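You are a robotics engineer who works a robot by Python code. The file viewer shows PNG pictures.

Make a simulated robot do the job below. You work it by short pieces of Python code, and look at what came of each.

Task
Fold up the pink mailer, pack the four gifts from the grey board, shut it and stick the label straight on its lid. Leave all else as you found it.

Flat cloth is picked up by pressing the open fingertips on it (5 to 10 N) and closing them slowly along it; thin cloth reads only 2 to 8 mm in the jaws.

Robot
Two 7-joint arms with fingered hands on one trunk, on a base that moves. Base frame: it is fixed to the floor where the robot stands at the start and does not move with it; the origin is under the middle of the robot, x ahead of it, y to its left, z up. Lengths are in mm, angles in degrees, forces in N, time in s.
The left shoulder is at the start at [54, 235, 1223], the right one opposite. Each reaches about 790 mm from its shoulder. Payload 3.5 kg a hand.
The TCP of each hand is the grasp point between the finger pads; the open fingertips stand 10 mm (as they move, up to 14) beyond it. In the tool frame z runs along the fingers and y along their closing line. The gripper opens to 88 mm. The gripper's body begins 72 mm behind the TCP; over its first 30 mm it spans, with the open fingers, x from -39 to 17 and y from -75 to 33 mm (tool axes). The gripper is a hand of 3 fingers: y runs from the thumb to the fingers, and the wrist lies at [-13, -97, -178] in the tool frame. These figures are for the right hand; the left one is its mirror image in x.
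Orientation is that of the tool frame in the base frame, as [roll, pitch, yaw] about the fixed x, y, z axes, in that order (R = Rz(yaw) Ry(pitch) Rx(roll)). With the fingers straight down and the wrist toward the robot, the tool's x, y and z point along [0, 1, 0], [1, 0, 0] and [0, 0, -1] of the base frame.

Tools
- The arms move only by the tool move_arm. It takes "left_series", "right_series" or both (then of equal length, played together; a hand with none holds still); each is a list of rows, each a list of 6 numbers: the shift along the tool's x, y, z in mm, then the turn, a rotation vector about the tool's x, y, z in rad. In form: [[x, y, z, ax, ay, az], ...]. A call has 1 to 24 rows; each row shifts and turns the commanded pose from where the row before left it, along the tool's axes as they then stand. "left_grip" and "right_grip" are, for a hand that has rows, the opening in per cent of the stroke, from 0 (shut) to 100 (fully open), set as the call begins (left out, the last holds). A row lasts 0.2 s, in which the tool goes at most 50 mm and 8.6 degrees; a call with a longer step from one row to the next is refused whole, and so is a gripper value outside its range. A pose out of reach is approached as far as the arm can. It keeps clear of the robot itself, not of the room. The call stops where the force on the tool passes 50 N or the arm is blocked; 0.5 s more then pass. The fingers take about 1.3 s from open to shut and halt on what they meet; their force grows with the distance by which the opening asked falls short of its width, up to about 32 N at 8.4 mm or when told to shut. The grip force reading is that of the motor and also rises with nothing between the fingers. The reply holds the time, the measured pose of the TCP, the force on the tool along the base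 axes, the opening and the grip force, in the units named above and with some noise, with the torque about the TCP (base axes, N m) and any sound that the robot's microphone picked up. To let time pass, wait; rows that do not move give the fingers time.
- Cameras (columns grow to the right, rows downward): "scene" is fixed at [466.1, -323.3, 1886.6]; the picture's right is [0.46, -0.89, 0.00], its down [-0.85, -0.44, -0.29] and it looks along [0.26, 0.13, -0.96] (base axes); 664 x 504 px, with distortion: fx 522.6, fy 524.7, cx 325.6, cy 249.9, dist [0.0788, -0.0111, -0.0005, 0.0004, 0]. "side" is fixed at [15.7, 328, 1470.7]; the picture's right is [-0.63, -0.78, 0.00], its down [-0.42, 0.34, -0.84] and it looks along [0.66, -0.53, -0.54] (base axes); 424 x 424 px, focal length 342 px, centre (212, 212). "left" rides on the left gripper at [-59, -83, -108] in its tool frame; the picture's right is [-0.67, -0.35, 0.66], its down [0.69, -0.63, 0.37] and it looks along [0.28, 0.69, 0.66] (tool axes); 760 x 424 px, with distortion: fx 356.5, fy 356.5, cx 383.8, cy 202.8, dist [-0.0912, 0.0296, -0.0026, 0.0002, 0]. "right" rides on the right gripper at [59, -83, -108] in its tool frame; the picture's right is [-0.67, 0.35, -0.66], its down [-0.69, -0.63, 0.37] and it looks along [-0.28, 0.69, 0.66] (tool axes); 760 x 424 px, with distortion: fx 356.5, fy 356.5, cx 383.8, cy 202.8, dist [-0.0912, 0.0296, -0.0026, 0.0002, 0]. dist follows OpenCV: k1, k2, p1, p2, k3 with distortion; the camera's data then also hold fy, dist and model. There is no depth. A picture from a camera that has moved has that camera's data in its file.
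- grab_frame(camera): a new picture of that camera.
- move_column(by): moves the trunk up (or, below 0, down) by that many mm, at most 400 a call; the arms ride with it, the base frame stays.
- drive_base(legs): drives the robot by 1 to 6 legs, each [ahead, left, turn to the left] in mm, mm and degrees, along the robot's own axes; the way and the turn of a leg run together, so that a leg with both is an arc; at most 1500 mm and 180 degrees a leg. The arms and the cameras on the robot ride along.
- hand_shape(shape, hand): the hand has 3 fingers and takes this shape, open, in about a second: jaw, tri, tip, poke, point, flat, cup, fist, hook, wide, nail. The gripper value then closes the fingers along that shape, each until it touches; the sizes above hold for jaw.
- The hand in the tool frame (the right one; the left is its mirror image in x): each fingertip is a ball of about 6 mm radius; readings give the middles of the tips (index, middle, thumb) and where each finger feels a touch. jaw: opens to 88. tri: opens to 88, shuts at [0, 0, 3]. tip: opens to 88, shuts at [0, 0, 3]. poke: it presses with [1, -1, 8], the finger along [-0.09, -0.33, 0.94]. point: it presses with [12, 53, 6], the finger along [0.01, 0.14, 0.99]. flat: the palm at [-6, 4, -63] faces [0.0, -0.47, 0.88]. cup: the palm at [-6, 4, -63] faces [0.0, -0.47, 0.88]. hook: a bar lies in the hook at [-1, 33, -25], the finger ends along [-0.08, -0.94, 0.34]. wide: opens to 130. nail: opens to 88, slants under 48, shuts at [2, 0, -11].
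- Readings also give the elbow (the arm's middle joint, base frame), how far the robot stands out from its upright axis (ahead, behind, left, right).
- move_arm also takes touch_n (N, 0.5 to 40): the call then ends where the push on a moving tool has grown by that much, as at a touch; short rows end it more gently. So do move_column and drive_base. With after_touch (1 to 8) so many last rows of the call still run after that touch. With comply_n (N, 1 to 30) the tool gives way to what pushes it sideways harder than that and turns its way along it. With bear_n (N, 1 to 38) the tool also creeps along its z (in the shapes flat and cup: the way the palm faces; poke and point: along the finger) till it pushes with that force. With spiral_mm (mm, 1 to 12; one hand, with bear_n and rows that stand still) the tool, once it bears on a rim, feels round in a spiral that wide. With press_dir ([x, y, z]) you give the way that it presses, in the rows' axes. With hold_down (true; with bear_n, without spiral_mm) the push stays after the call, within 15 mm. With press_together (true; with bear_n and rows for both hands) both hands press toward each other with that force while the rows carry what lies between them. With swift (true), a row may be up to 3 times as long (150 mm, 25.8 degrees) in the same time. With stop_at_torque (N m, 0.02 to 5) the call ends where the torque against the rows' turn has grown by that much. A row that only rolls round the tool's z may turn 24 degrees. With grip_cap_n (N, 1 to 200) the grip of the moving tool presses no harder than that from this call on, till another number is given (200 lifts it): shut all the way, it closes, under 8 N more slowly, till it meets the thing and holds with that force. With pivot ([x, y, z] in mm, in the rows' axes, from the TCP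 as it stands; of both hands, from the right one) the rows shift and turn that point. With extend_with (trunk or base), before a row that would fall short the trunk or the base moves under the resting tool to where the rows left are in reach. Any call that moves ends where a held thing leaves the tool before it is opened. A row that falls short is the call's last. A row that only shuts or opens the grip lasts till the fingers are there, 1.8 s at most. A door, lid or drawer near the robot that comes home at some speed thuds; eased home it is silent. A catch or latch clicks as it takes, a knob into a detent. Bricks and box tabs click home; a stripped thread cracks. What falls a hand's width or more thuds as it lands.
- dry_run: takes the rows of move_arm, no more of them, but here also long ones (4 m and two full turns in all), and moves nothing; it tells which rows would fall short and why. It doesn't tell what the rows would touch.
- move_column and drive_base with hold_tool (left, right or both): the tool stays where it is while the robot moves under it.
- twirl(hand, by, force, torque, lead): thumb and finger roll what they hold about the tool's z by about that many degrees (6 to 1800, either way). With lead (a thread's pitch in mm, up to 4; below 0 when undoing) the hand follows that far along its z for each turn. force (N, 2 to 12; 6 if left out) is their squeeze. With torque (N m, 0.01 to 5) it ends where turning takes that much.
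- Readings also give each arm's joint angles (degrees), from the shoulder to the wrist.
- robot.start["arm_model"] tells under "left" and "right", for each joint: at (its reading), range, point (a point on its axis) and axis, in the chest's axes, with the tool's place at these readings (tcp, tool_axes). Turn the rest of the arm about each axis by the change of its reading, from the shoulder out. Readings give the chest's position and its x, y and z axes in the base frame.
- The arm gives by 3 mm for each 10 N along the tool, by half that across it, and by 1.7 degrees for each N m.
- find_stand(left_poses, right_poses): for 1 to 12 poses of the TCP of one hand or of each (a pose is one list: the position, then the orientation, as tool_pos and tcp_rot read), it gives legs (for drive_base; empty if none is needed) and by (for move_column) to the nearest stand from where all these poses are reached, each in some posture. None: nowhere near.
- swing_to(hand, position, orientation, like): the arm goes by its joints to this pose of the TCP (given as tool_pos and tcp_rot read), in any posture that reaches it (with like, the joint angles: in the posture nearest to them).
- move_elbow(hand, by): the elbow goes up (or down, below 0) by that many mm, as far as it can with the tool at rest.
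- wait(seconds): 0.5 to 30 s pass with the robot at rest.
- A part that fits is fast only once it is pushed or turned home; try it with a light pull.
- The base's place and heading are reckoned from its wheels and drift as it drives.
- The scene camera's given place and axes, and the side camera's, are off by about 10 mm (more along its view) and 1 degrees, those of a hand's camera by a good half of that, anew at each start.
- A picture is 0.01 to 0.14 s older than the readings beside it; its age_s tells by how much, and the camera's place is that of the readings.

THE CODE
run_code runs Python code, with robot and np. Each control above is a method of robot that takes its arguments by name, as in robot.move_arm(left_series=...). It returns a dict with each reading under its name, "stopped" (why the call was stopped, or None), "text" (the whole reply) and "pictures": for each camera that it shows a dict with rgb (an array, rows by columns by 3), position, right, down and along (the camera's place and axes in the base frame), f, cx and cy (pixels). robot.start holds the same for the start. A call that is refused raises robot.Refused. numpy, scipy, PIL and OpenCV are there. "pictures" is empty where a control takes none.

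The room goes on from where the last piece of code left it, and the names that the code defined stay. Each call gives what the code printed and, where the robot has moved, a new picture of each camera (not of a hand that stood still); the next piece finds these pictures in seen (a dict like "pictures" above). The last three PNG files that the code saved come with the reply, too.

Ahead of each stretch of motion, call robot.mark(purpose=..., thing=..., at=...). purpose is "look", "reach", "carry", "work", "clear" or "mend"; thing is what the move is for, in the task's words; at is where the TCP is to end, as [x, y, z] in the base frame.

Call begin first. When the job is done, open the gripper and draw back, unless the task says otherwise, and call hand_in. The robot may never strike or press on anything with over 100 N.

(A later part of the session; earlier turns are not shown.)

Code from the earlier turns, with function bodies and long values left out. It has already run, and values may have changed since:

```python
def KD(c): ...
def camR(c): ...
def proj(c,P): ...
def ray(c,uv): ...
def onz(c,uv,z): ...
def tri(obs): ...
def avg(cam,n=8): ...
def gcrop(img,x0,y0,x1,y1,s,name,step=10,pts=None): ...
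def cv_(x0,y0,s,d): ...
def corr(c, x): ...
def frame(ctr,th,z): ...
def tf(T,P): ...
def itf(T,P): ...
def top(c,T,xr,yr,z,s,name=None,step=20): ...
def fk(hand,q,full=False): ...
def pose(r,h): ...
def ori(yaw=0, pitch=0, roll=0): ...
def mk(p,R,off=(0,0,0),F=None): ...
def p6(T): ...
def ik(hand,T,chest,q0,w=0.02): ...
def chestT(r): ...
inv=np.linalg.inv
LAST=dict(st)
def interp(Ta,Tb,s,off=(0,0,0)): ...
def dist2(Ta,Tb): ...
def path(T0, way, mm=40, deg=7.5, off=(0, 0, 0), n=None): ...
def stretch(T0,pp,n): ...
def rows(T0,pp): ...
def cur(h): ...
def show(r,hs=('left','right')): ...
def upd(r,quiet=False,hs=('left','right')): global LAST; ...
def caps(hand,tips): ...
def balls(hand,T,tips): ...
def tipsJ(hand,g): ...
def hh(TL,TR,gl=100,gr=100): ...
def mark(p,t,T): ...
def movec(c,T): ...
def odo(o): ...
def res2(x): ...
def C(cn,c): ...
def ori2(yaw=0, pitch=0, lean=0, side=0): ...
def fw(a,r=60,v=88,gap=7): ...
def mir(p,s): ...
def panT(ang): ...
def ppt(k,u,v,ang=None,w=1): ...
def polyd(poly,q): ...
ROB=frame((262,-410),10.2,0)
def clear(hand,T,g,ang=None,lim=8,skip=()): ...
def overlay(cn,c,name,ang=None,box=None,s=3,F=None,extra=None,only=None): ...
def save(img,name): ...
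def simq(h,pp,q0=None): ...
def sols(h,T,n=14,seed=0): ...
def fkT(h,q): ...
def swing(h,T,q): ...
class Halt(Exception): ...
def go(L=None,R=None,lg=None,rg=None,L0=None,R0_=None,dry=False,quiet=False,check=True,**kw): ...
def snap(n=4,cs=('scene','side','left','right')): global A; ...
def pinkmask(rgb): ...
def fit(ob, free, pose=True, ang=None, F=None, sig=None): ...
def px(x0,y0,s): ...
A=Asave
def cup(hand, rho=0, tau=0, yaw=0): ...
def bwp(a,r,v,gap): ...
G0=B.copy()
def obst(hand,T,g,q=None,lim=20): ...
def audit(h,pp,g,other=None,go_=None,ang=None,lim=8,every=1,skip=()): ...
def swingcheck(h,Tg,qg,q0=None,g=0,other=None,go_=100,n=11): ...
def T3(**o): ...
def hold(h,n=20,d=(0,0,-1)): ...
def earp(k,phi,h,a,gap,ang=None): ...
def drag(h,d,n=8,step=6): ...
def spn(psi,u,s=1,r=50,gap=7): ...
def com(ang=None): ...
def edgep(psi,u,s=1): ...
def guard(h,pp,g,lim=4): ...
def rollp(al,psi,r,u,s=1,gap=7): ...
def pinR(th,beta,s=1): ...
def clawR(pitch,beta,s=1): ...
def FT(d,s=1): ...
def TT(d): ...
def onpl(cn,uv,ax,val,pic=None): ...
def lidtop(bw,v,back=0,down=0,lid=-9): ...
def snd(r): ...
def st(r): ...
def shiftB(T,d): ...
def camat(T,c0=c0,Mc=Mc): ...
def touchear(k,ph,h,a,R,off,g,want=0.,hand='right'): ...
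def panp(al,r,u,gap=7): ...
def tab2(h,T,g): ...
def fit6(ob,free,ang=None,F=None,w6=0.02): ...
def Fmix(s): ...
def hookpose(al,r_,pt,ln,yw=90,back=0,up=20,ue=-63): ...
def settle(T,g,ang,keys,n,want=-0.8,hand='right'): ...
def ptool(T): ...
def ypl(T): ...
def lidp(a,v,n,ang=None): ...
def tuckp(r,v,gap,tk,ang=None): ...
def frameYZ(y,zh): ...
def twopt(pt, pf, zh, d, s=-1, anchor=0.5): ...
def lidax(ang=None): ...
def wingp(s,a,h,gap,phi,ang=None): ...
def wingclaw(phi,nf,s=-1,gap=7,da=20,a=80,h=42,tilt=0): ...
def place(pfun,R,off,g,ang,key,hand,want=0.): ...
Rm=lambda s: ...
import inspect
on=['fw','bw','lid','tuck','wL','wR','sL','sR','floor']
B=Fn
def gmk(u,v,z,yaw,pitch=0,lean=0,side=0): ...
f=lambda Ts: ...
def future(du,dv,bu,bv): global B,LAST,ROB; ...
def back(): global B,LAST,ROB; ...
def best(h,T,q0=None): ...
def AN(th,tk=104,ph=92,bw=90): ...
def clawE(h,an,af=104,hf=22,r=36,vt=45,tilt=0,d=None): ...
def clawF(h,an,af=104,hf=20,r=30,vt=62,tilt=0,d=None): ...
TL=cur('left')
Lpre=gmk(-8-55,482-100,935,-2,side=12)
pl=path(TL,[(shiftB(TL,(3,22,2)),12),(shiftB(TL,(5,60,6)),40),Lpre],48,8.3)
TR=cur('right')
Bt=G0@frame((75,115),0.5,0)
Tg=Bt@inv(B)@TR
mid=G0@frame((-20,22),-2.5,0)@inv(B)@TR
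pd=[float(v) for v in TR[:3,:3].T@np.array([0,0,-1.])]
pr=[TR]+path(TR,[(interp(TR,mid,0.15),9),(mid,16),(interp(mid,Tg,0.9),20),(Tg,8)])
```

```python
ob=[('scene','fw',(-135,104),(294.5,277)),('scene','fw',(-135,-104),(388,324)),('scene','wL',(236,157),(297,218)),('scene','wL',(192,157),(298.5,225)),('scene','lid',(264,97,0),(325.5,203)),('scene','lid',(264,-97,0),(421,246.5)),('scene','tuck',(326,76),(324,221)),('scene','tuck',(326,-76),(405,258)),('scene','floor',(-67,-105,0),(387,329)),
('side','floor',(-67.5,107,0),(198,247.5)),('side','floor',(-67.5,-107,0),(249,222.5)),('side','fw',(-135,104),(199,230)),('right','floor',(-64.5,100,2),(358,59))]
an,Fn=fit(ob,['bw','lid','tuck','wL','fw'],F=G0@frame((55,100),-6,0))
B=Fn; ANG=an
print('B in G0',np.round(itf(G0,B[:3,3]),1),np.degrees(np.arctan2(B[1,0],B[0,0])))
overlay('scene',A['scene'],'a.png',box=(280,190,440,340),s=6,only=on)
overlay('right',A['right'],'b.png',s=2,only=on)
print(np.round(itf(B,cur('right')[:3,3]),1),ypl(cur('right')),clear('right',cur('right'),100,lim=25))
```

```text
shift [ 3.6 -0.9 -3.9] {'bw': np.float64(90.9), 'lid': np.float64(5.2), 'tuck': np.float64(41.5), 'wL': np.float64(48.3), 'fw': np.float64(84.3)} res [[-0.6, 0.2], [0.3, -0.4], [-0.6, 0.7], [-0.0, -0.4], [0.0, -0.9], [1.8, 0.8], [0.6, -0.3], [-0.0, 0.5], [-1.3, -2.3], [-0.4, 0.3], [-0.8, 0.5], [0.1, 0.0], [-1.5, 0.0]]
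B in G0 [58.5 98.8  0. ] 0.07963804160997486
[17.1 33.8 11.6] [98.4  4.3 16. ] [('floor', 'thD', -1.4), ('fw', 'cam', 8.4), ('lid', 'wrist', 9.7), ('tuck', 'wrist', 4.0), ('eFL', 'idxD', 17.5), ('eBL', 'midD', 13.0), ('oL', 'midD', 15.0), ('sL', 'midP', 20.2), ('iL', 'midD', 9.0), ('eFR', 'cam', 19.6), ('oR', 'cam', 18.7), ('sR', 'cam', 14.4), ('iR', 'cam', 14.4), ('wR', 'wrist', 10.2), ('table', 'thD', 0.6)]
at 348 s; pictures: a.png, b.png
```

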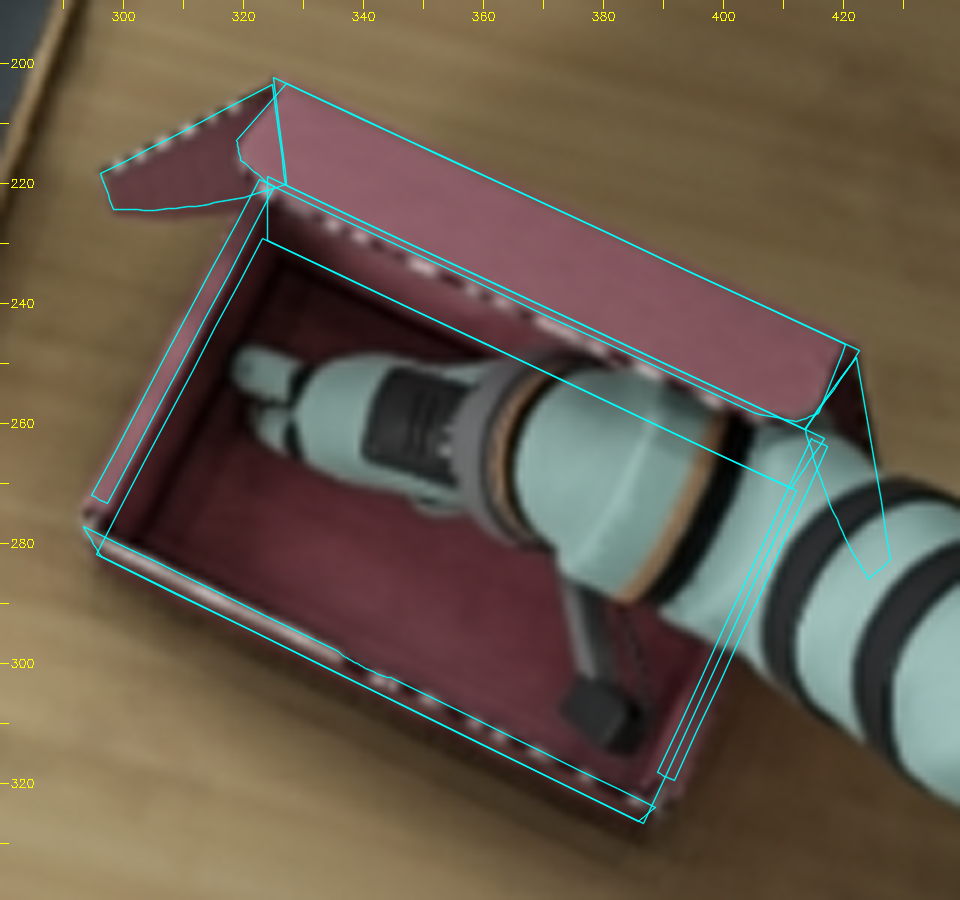

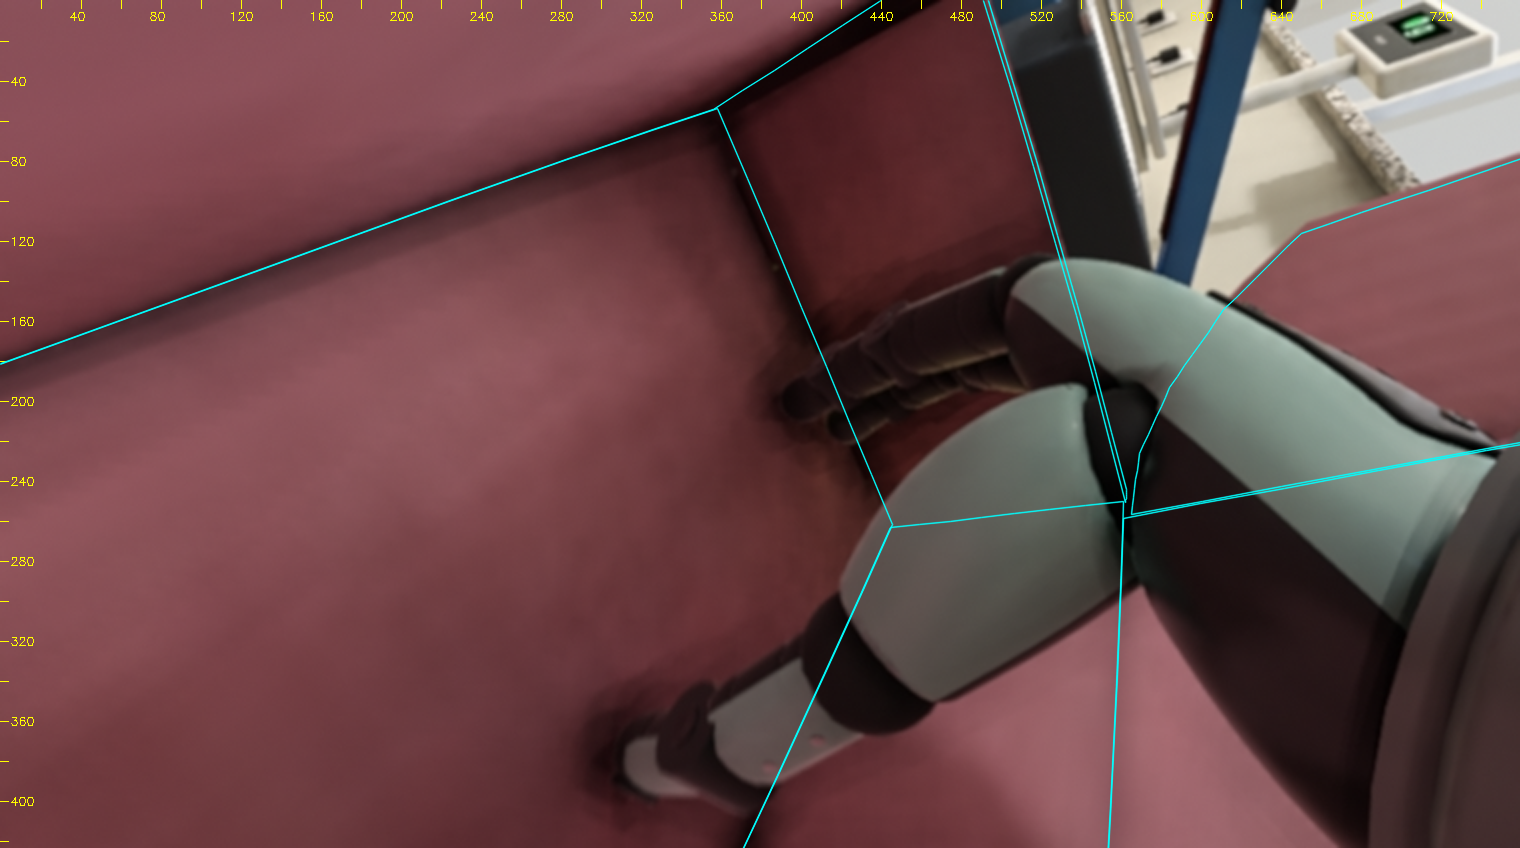

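```python
cs=C('scene',A['scene']); cd=C('side',A['side'])
for z in (60,120,200):
    print(z,[np.round(itf(ROB,np.ravel(onz(cs,p,z)))[:2]).tolist() for p in [(281,403),(389,436),(340,413),(262,432),(393,458)]])
print('cabinet foot',[np.round(itf(G0,np.ravel(onz(cd,p,0)))[:2]).tolist() for p in [(271,333),(230,380),(200,415)]])
gcrop(A['side']['rgb'],100,200,424,424,3,'a.png')
gcrop(A['scene']['rgb'],0,240,520,504,2,'b.png',20)
```

```text
60 [[215.0, 181.0], [217.0, -190.0], [240.0, -17.0], [113.0, 213.0], [157.0, -218.0]]
120 [[216.0, 176.0], [218.0, -182.0], [239.0, -15.0], [116.0, 207.0], [159.0, -210.0]]
200 [[216.0, 171.0], [218.0, -172.0], [239.0, -12.0], [121.0, 200.0], [162.0, -198.0]]
cabinet foot [[-52.0, -240.0], [-53.0, 93.0], [-56.0, 292.0]]
at 348 s; pictures: a.png, b.png
```

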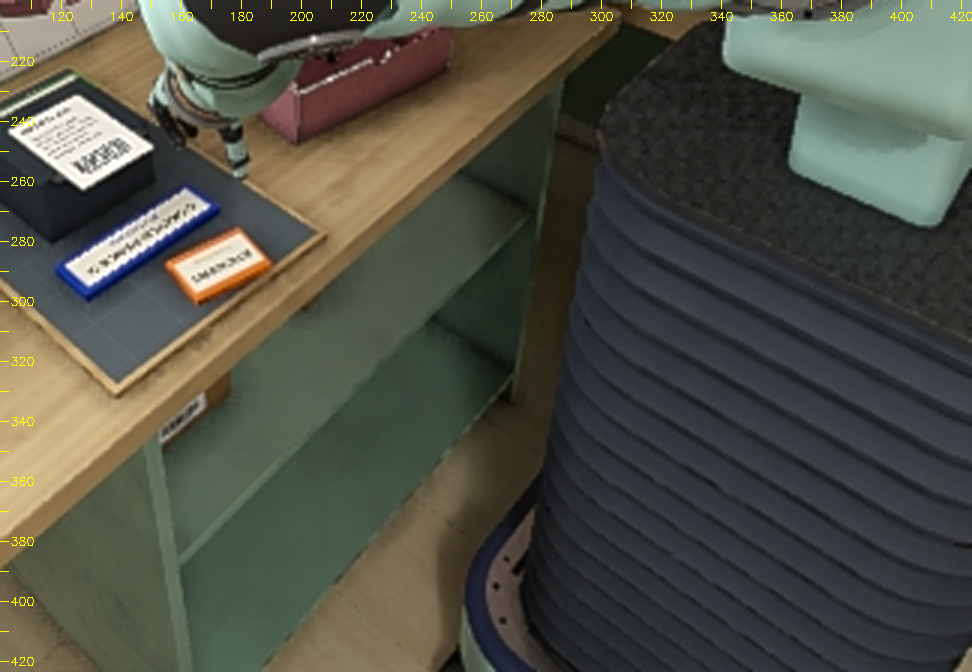

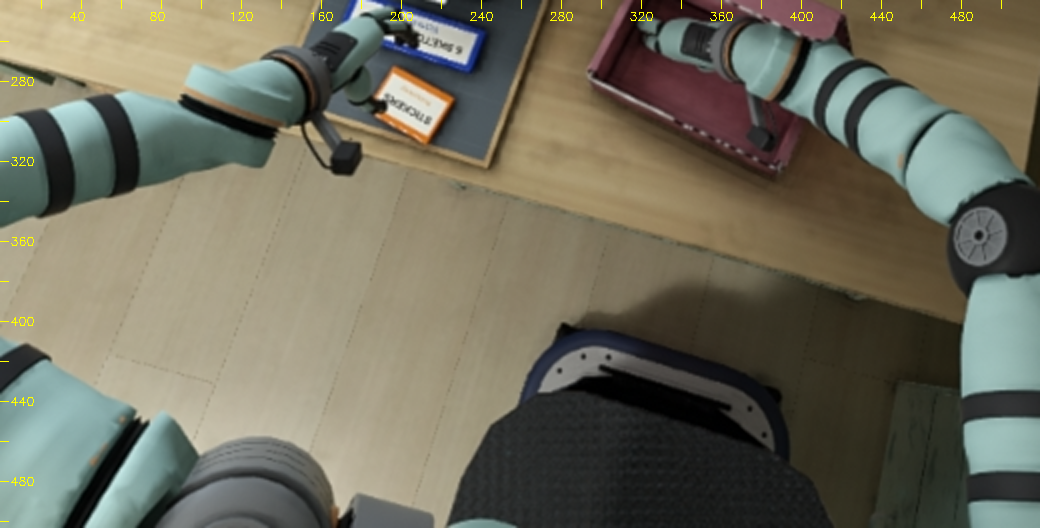

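```python
ROBn=G0@frame((-405,181),-10,0); ROBn[2,3]=0
M=ROBn@inv(ROB)   # what the drive does to things riding along
Rwait=mk((-5,-185,200),ori2(98,25,14))
Rw0=inv(M)@Rwait
print(np.round(itf(B,Rw0[:3,3])),ypl(Rw0))
TR=cur('right'); TRc=shiftB(TR,(0,0,-3.3))
an_={**ANG,'tuck':52}
pr=path(TRc,[(shiftB(TR,(-2,0,6)),10),(shiftB(TR,(-22,-4,16)),25),(shiftB(TR,(-42,-12,50)),40),(shiftB(TR,(-66,-30,95)),48),(interp(shiftB(TR,(-110,-120,130)),Rw0,0.0),48),(Rw0,48)],48,8)
audit('right',pr,100,ang=an_,lim=15)
for s in (0.33,0.66,1):
    Ms=interp(ROB,ROBn,s)@inv(ROB); print(s,clear('right',Ms@Rw0,50,an_,lim=40)[:4],obst('left',Ms@cur('left'),60,None,60))
```

```text
[   2. -245.  200.] [107.9  27.6  14.6]
0 [15, 34, 18] [('floor', 'thD', 4.6), ('fw', 'cam', 13.3), ('lid', 'wrist', 11.1), ('tuck', 'wrist', -6.3), ('eBL', 'midD', 13.0), ('iL', 'midD', 9.0), ('wR', 'wrist', 12.2), ('table', 'thD', 6.6)] []  [92, 11, -123, 59, -6, 12, 83] 0.0 [-114, -259, 378]
1 [-5, 30, 28] [('floor', 'thD', 14.6), ('tuck', 'wrist', -4.1), ('sL', 'midP', 14.4), ('iL', 'midD', 13.0)] []  [95, 14, -124, 68, -4, 6, 85] 0.0 [-109, -266, 398]
2 [-15, 26, 45] [('tuck', 'wrist', -6.6)] []  [98, 16, -124, 74, -2, 3, 87] 0.0 [-106, -271, 419]
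3 [-25, 22, 62] [('tuck', 'wrist', -0.7)] []  [102, 18, -124, 80, -1, 0, 89] 0.0 [-105, -275, 440]
4 [-37, 13, 84] [('tuck', 'wrist', 7.7)] []  [106, 21, -125, 87, 1, -3, 90] 0.0 [-105, -283, 466]
5 [-49, 4, 107] [] []  [109, 23, -125, 94, 2, -5, 91] 0.0 [-107, -292, 491]
6 [-64, -26, 118] [] []  [111, 29, -126, 103, 2, -9, 91] 0.0 [-106, -319, 508]
7 [-78, -56, 130] [] []  [113, 35, -126, 111, 2, -12, 91] 0.0 [-107, -346, 522]
8 [-93, -86, 142] [] []  [114, 41, -128, 118, 1, -15, 91] 0.0 [-112, -374, 536]
9 [-74, -118, 153] [] []  [109, 52, -124, 118, -8, -3, 83] 0.0 [-117, -438, 520]
10 [-55, -150, 165] [] []  [102, 62, -119, 115, -13, 11, 73] 0.0 [-130, -490, 501]
11 [-36, -181, 177] [] []  [96, 68, -113, 110, -15, 26, 62] 0.0 [-146, -524, 486]
12 [-17, -213, 188] [] []  [92, 72, -109, 103, -16, 41, 52] 0.0 [-157, -544, 476]
13 [2, -245, 200] [] []  [89, 74, -106, 94, -17, 57, 42] 0.0 [-162, -553, 468]
0.33 [] [('label', 'midD', 43)]
0.66 [] [('disp', 'midD', 45), ('label', 'midD', 38)]
1 [] [('disp', 'midD', 41), ('label', 'midD', 38)]
at 348 s; pictures: none, as the robot has not moved
```

```python
pr=path(TRc,[(shiftB(TR,(-3,0,5)),10),(shiftB(TR,(-30,-3,11)),15),(shiftB(TR,(-50,-10,42)),40),(shiftB(TR,(-64,-32,84)),48),(shiftB(TR,(-74,-75,112)),48),(interp(shiftB(TR,(-76,-75,112)),shiftB(Rw0,(-70,0,-10)),0.55),48),(Rw0,48)],48,8)
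for i,T in enumerate(pr): print(i,np.round(itf(B,T[:3,3])),clear('right',T,100,an_,lim=12))
```

```text
0 [14. 34. 17.] [('floor', 'thD', 3.6), ('fw', 'cam', 12.0), ('tuck', 'wrist', -4.9), ('iL', 'midD', 9.0), ('table', 'thD', 5.6)]
1 [ 1. 32. 20.] [('floor', 'thD', 6.6), ('tuck', 'wrist', -0.3), ('iL', 'midD', 10.5), ('table', 'thD', 8.6)]
2 [-13.  31.  23.] [('floor', 'thD', 9.6), ('tuck', 'wrist', 4.8), ('table', 'thD', 11.6)]
3 [-33.  24.  54.] [('tuck', 'wrist', 8.5)]
4 [-40.  13.  75.] []
5 [-47.   2.  96.] []
6 [-52. -20. 110.] []
7 [-57. -41. 124.] []
8 [-59. -78. 136.] []
9 [ -62. -116.  148.] []
10 [ -64. -153.  160.] []
11 [ -42. -184.  173.] []
12 [ -20. -214.  187.] []
13 [   2. -245.  200.] []
at 348 s; pictures: none, as the robot has not moved
```

```python
mark('clear','pink mailer',Rw0)
r=go(R=pr,R0_=TRc,rg=60)
snap(3); A_pre=dict(A); LAST_pre=LAST; ROB_pre=ROB.copy()
gcrop(A['scene']['rgb'],280,190,440,340,6,'a.png')
```

```text
t 351.7 stopped None
right tcpB [   3.  -244.6  202.5] F [ 0.5  0.8 -0.7] w 52.0 ff 0.0 tipsB [[-13.6, -217.9, 209.8], [-0.7, -214.5, 213.8], [16.0, -271.3, 187.9]] q [88.0, 75.0, -103.0, 96.0, -22.0, 56.0, 46.0] elb [589.0, -828.0, 1265.0]
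  > right joints allow a turn about the tool's z of: [150.0, -230.0]
at 352 s; pictures: scene, right, side, a.png
```

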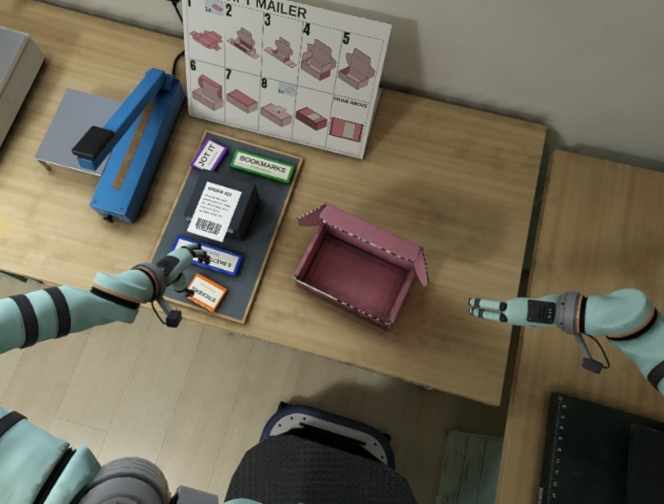

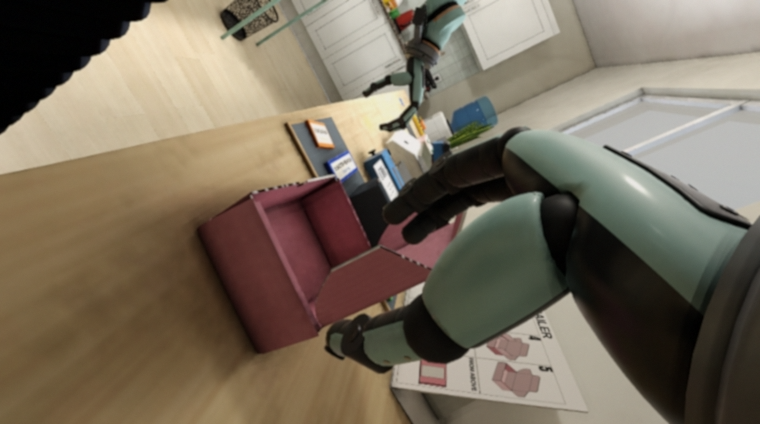

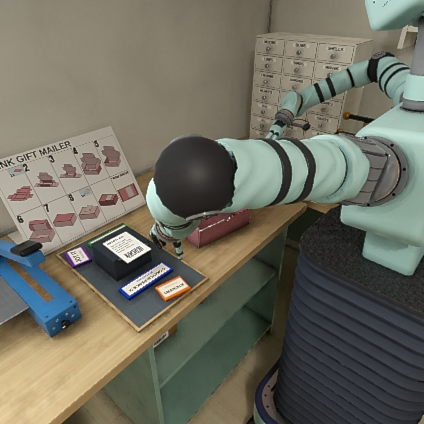

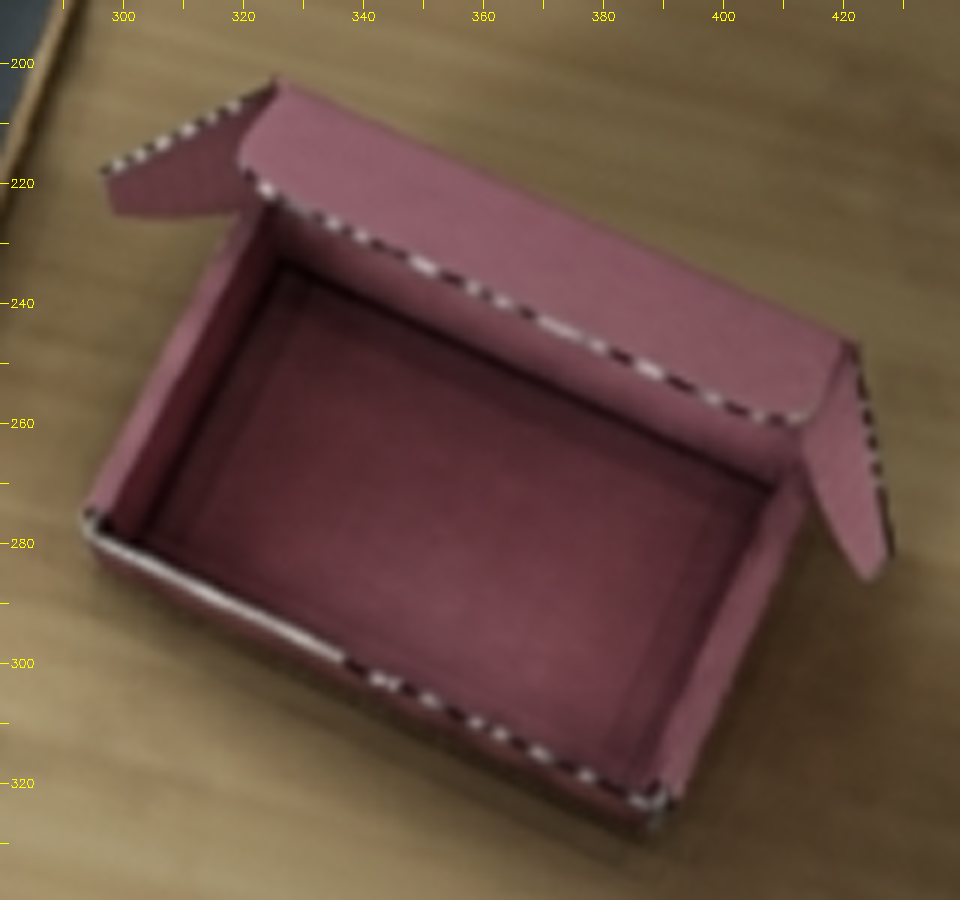

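```python
snap(6); A_pre=dict(A)
gcrop(A['left']['rgb'],250,60,670,424,3,'a.png')
gcrop(A['side']['rgb'],55,215,215,335,7,'b.png')
gcrop(A['scene']['rgb'],130,120,320,330,5,'c.png')
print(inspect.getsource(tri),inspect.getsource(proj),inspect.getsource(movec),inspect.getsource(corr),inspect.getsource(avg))
```

```text
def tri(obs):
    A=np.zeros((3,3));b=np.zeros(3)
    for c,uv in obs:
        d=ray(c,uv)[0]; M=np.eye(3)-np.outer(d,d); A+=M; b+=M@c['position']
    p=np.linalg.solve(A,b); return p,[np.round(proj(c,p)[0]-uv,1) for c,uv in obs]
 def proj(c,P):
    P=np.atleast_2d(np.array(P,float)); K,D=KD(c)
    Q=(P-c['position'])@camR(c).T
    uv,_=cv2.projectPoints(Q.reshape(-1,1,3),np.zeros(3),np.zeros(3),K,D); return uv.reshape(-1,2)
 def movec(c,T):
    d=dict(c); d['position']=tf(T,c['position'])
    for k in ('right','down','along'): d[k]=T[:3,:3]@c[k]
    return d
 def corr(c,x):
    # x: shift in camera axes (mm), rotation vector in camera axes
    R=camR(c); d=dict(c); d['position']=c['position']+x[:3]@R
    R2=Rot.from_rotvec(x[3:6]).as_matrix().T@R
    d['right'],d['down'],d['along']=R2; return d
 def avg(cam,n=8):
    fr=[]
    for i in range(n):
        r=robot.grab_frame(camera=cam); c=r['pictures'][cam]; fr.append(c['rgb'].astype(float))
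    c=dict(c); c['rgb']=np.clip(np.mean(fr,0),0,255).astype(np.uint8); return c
at 352 s; pictures: a.png, b.png, c.png
```

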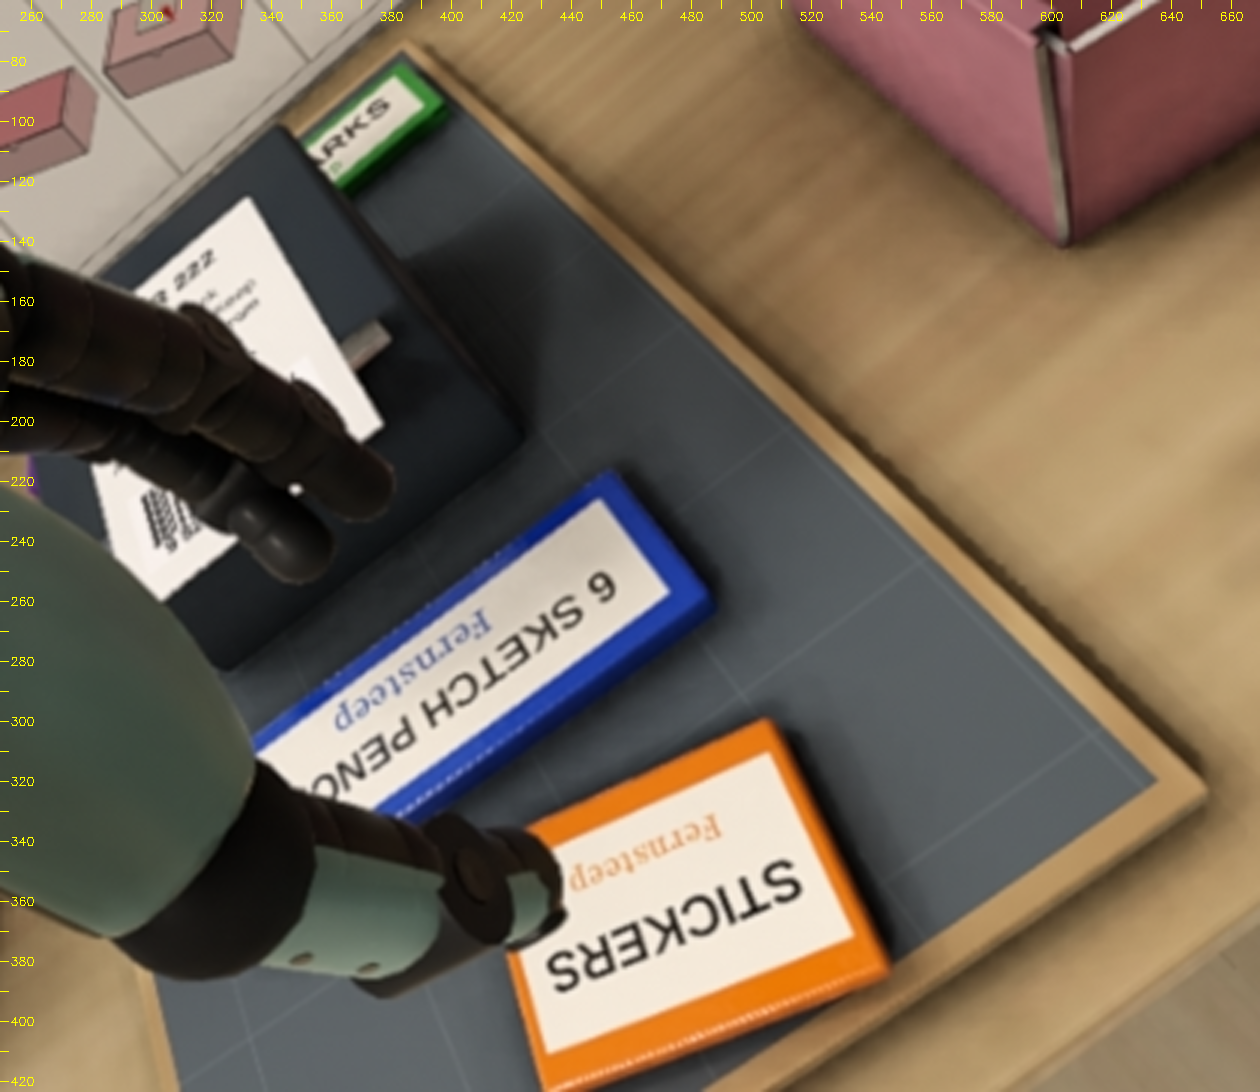

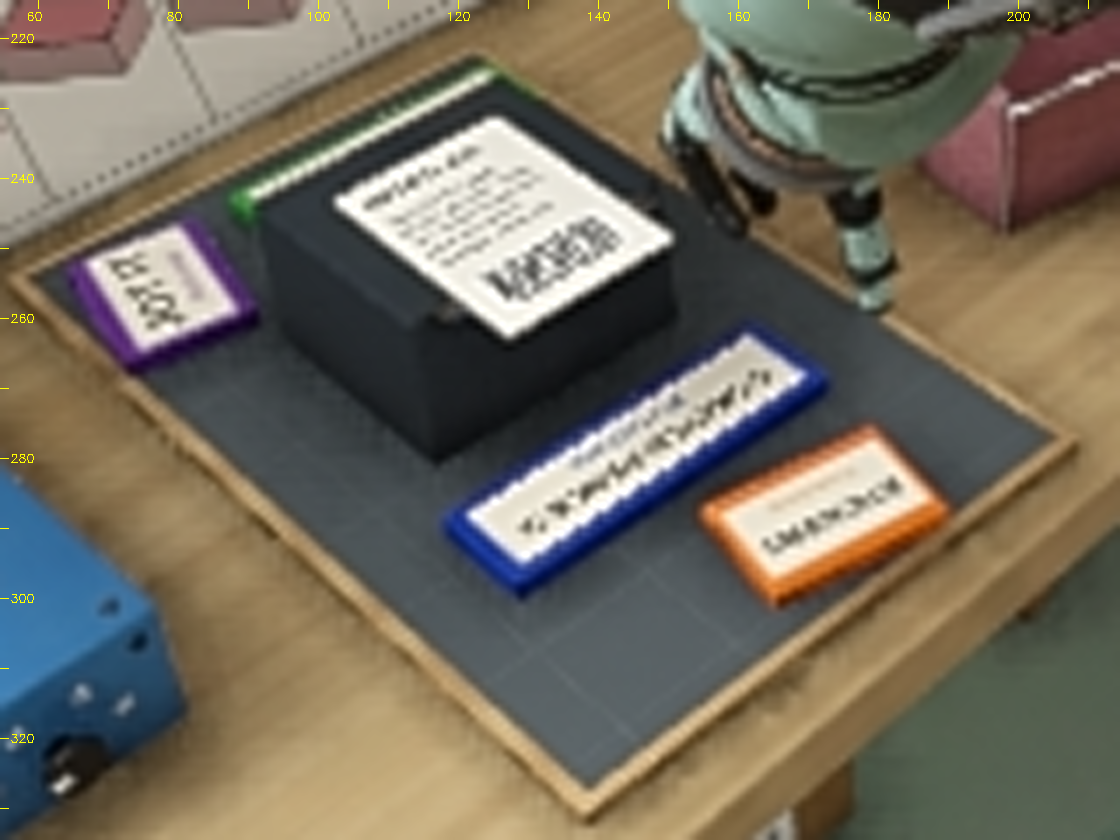

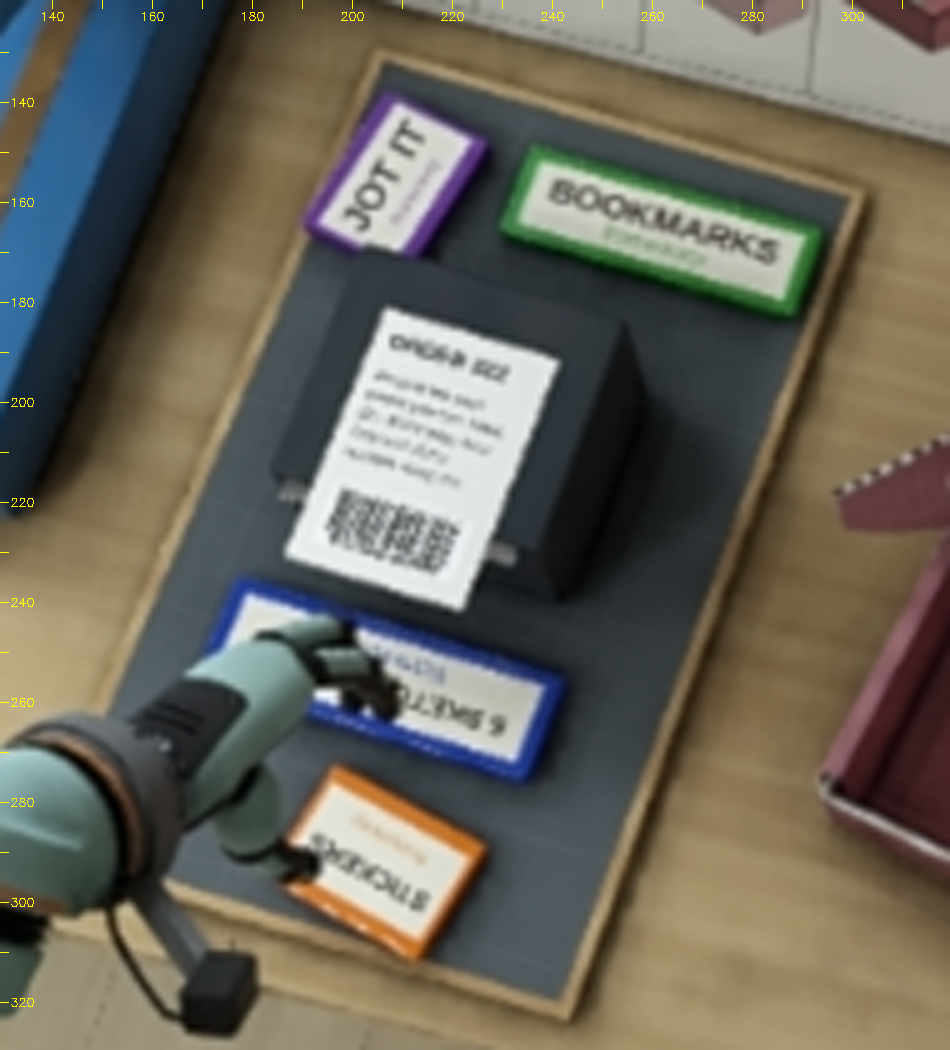

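```python
OB={'stiBR':dict(left=(506.2,310.5),side=(178.2,277.5),scene=(223.1,289.7)),'stiFR':dict(left=(533.8,371.2),side=(186.8,286.8),scene=(211.7,307.3)),'stiFL':dict(left=(432.2,410.5),side=(165.8,297.2)),'stiBL':dict(side=(157.6,287.5),scene=(196.9,276.3)),
'penBR':dict(left=(449.5,225.8),side=(160.9,262.4),scene=(238.7,256.1)),'penFR':dict(left=(472.8,256.8),side=(169.9,268.1),scene=(232.5,270.9)),'penFL':dict(side=(128.8,294.9),scene=(172.5,252.7)),'penBL':dict(side=(121.1,288.1),scene=(178.5,238.1)),
'labBR':dict(left=(332.2,125.5),side=(125.2,231.1),scene=(241.5,191.5)),'labFR':dict(left=(377.5,201.2),side=(151.1,248.5),scene=(222.1,241.5)),'labFL':dict(left=(303.8,259.8),side=(127.1,262.8),scene=(186.5,230.7)),'labBL':dict(side=(102.2,243.1),scene=(206.5,181.3)),
'bokBR':dict(left=(381.5,85.2),scene=(290.7,166.3)),'bokFR':dict(left=(390.8,94.5),scene=(286.1,178.7)),
'jotBL':dict(side=(66.5,251.5),scene=(208.5,140.1)),'jotBR':dict(side=(79.5,246.8),scene=(223.5,147.9)),'jotFL':dict(side=(74.8,263.9),scene=(193.7,164.1)),
'brdFR':dict(left=(651.8,322.8),side=(208.4,277.5),scene=(243.9,323.5)),'brdBR':dict(left=(385.5,72.8),scene=(303.1,157.5)),
'disFRb':dict(left=(424.5,205.2),side=(151.1,259.5),scene=(241.5,239.7)),'disFLb':dict(left=(325.5,283.5),side=(116.8,280.5)),
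'penFRbot':dict(left=(487.8,261.8),side=(172.8,270.3)),'stiTFR':dict(left=(545.5,382.2),side=(190.2,287.3),scene=(213,311.3)),'stiTBR':dict(left=(505.8,298.8),side=(179,275.3),scene=(226.7,288.7))}
CC={k:C(k,A[k]) for k in A}
LM={}
for k,o in OB.items():
    p,e=tri([(CC[c],np.array(v)) for c,v in o.items()]); LM[k]=p
    print(k,np.round(itf(G0,p),1),[x.tolist() for x in e])
```

```text
stiBR [-51.3 354.7  14.4] [[-1.0, -2.6], [0.3, 0.3], [-0.4, 0.2]]
stiFR [-92.1 363.7  15.2] [[0.2, 0.2], [0.0, -0.0], [0.0, -0.1]]
stiFL [-80.4 427.6  20.4] [[1.8, 1.2], [-0.5, -0.3]]
stiBL [-38.8 416.3  16. ] [[0.3, 0.1], [-0.1, -0.4]]
penBR [ 26.9 348.2  17.2] [[1.5, -2.3], [0.0, 0.3], [-0.8, -0.2]]
penFR [ -9.  348.7  18.9] [[2.1, -2.2], [-0.5, 0.1], [-0.6, 0.4]]
penFL [ -5.6 482.8  18. ] [[0.3, 0.1], [-0.1, -0.4]]
penBL [ 28.  482.2  18.6] [[0.2, 0.0], [-0.1, -0.2]]
labBR [144.7 373.4  83.3] [[2.1, -1.8], [-0.1, 0.2], [-1.0, -0.4]]
labFR [ 30.1 374.5  83.4] [[3.1, -1.9], [-0.3, -0.0], [-0.9, -0.1]]
labFL [ 34.2 448.3  79.7] [[-2.1, 3.3], [0.4, -0.1], [1.1, -0.6]]
labBL [145.3 448.1  83.8] [[0.2, 0.1], [-0.1, -0.3]]
bokBR [261.  306.2  13.5] [[1.2, -0.3], [-0.6, -0.4]]
bokFR [228.6 306.7  14.7] [[1.3, -0.4], [-0.6, -0.4]]
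jotBL [265.8 501.5  19.9] [[0.4, 0.1], [-0.2, -0.5]]
jotBR [258.5 463.7  18.4] [[0.6, 0.2], [-0.3, -0.7]]
jotFL [200.7 513.   18.4] [[0.4, 0.1], [-0.2, -0.5]]
brdFR [-104.   292.5    3.3] [[1.3, -3.0], [0.1, 0.3], [-0.6, -0.1]]
brdBR [295.  288.3   3.8] [[1.6, -0.5], [-0.8, -0.6]]
disFRb [ 64.  354.8  11.7] [[1.2, -1.1], [-0.3, 0.0], [-0.4, 0.2]]
disFLb [ 63.6 471.1  13.4] [[-0.6, -0.7], [0.2, 0.2]]
penFRbot [-17.4 344.6  13.8] [[0.5, 0.3], [-0.1, -0.1]]
stiTFR [-99.8 359.8  15.1] [[2.9, -2.6], [-0.2, 0.1], [-0.8, -0.0]]
stiTBR [-46.9 348.8  15.7] [[2.1, -2.2], [-0.1, 0.2], [-0.7, -0.2]]
at 352 s; pictures: none, as the robot has not moved
```

```python
for k,o in {'matFR':dict(left=(635.5,319.2),side=(204.8,277.1),scene=(241.7,319.7))}.items():
    p,e=tri([(CC[c],np.array(v)) for c,v in o.items()]); LM[k]=p
    print(k,np.round(itf(G0,p),1),[x.tolist() for x in e])
def enh(im,g=0.6): return (255*(im/255.)**g).astype(np.uint8)
gcrop(enh(A['left']['rgb']),400,190,560,330,8,'a.png')
gcrop(enh(A['left']['rgb']),490,270,670,424,7,'b.png')
gcrop(enh(A['side']['rgb']),105,255,215,335,11,'c.png')
```

```text
matFR [-97.8 298.9   5.7] [[-0.6, -2.3], [0.5, 0.3], [-0.5, -0.3]]
at 352 s; pictures: a.png, b.png, c.png
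```

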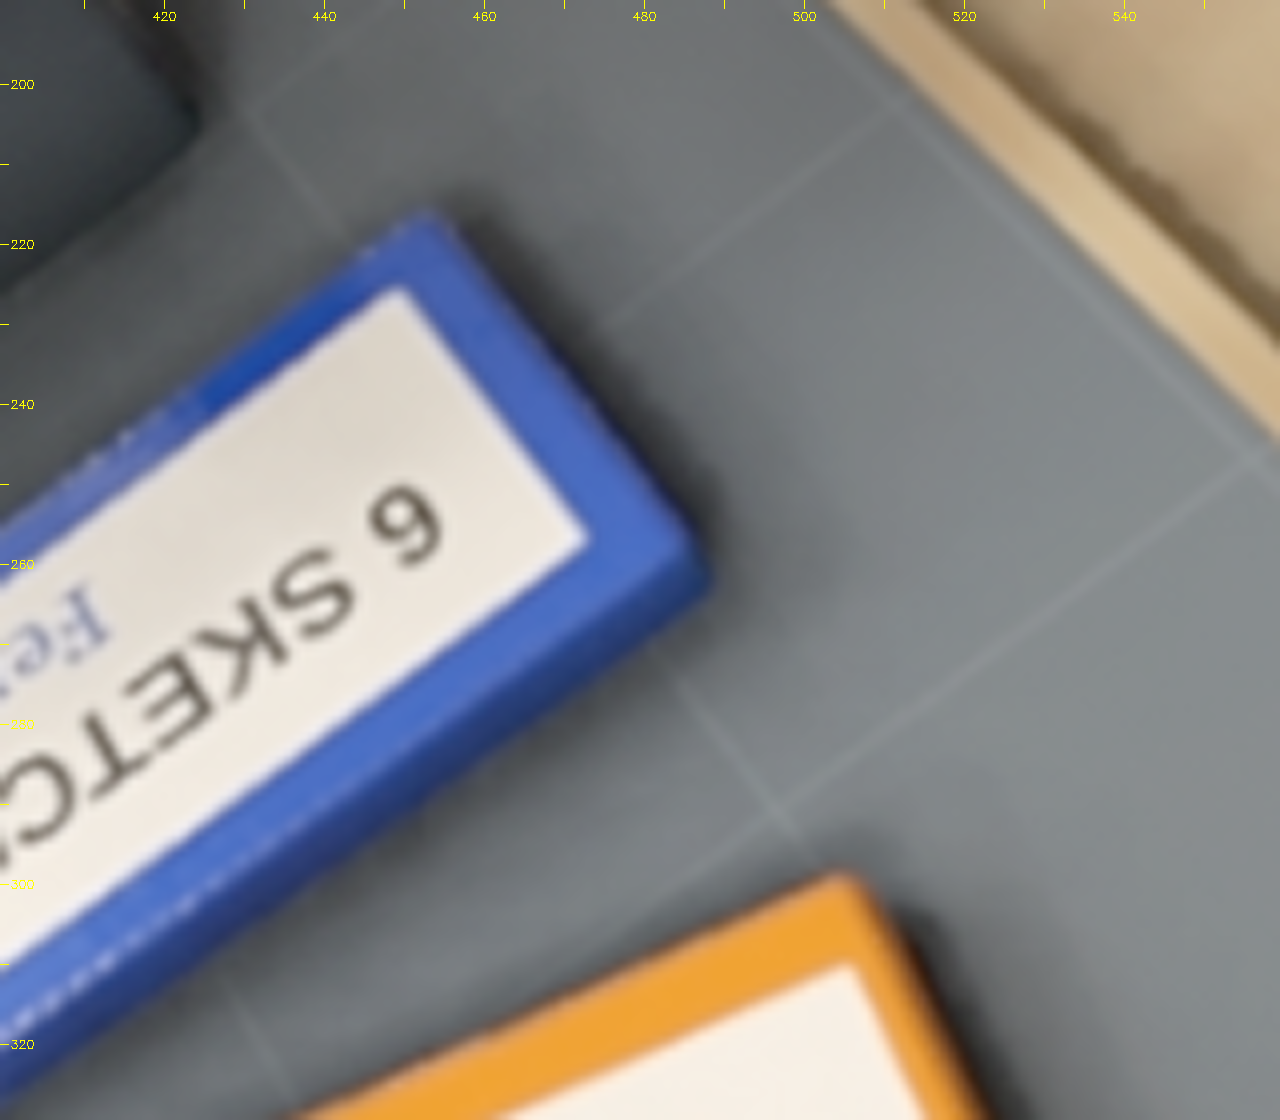

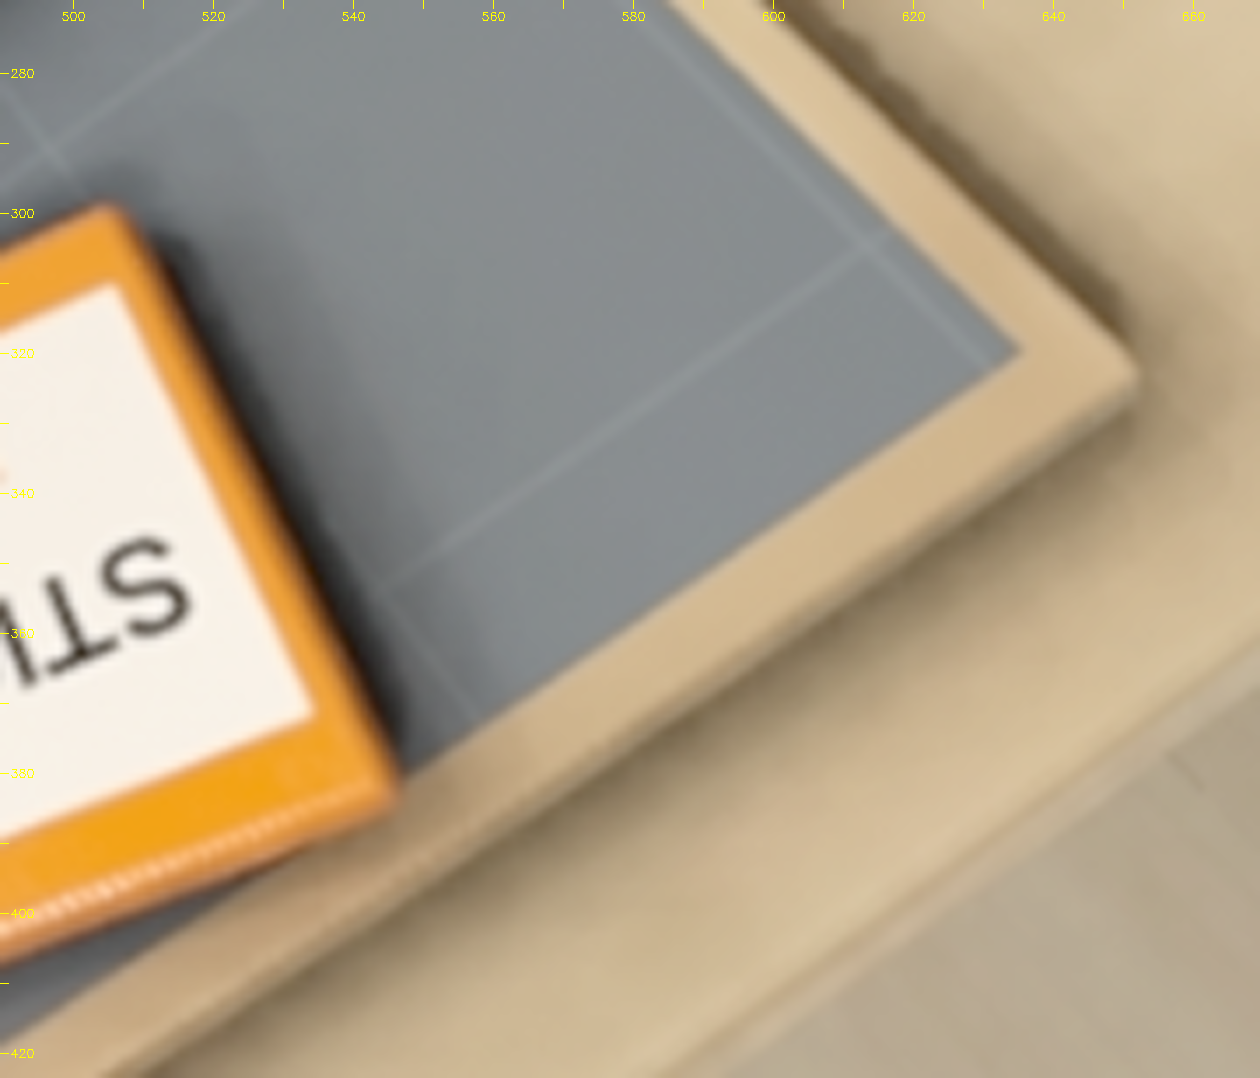

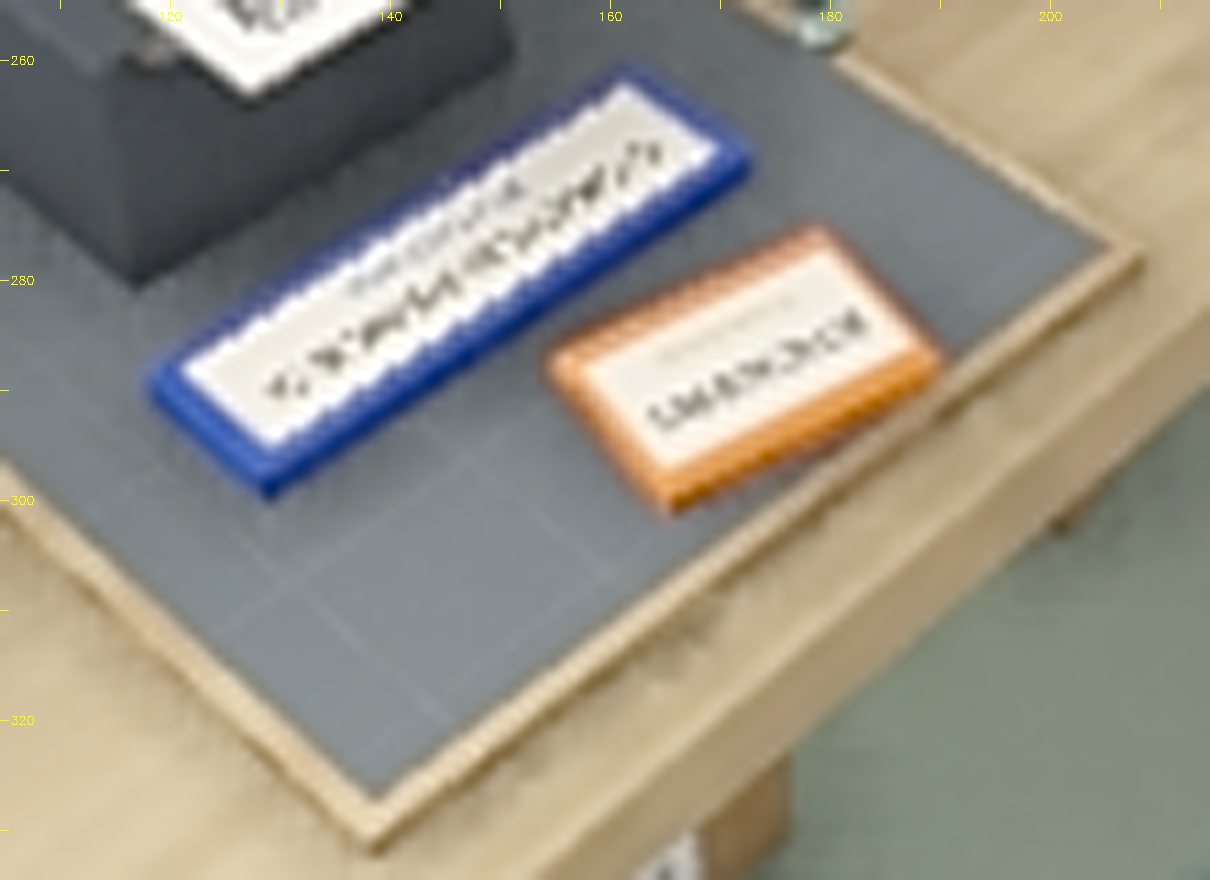

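```python
ROBn=G0@frame((-405,181),-10,0); ROBn[2,3]=0
M=ROBn@inv(ROB); Lafter=M@cur('left')
print(np.round(itf(G0,Lafter[:3,3])))
mark('reach','gifts on the grey board',Lafter)
r=robot.drive_base(legs=[[36,142,-10]]); upd(r)
print([l for l in r['text'].split('\n') if 'robot x' in l or 'chest' in l])
snap(6)
```

```text
[ 39. 447. 134.]
t 353.6 stopped None
left tcpB [-75.7 340.7 133.6] F [-0.4  0.2 -0.6] w 54.1 ff 0.1 tipsB [[-43.2, 333.2, 131.0], [-43.6, 347.3, 128.6], [-108.7, 341.3, 130.3]] q [97.0, 101.0, -129.0, 128.0, 35.0, -24.0, 95.0] elb [401.0, 255.0, 1297.0]
right tcpB [   1.2 -181.7  202. ] F [-0.2  0.4  0.2] w 52.0 ff 0.1 tipsB [[-10.6, -152.5, 209.1], [2.8, -151.4, 213.2], [9.3, -210.3, 187.6]] q [88.0, 75.0, -103.0, 96.0, -22.0, 56.0, 46.0] elb [535.0, -733.0, 1265.0]
['robot x, y, heading: [286.1, -268.9, 0.5]', 'chest position: [283.7, -265.1, 1205.3]', 'chest axes: [[0.9965, 0.0083, -0.0832], [-0.0085, 1.0, -0.0021], [0.0832, 0.0028, 0.9965]]']
at 354 s; pictures: scene, right, left, side
```

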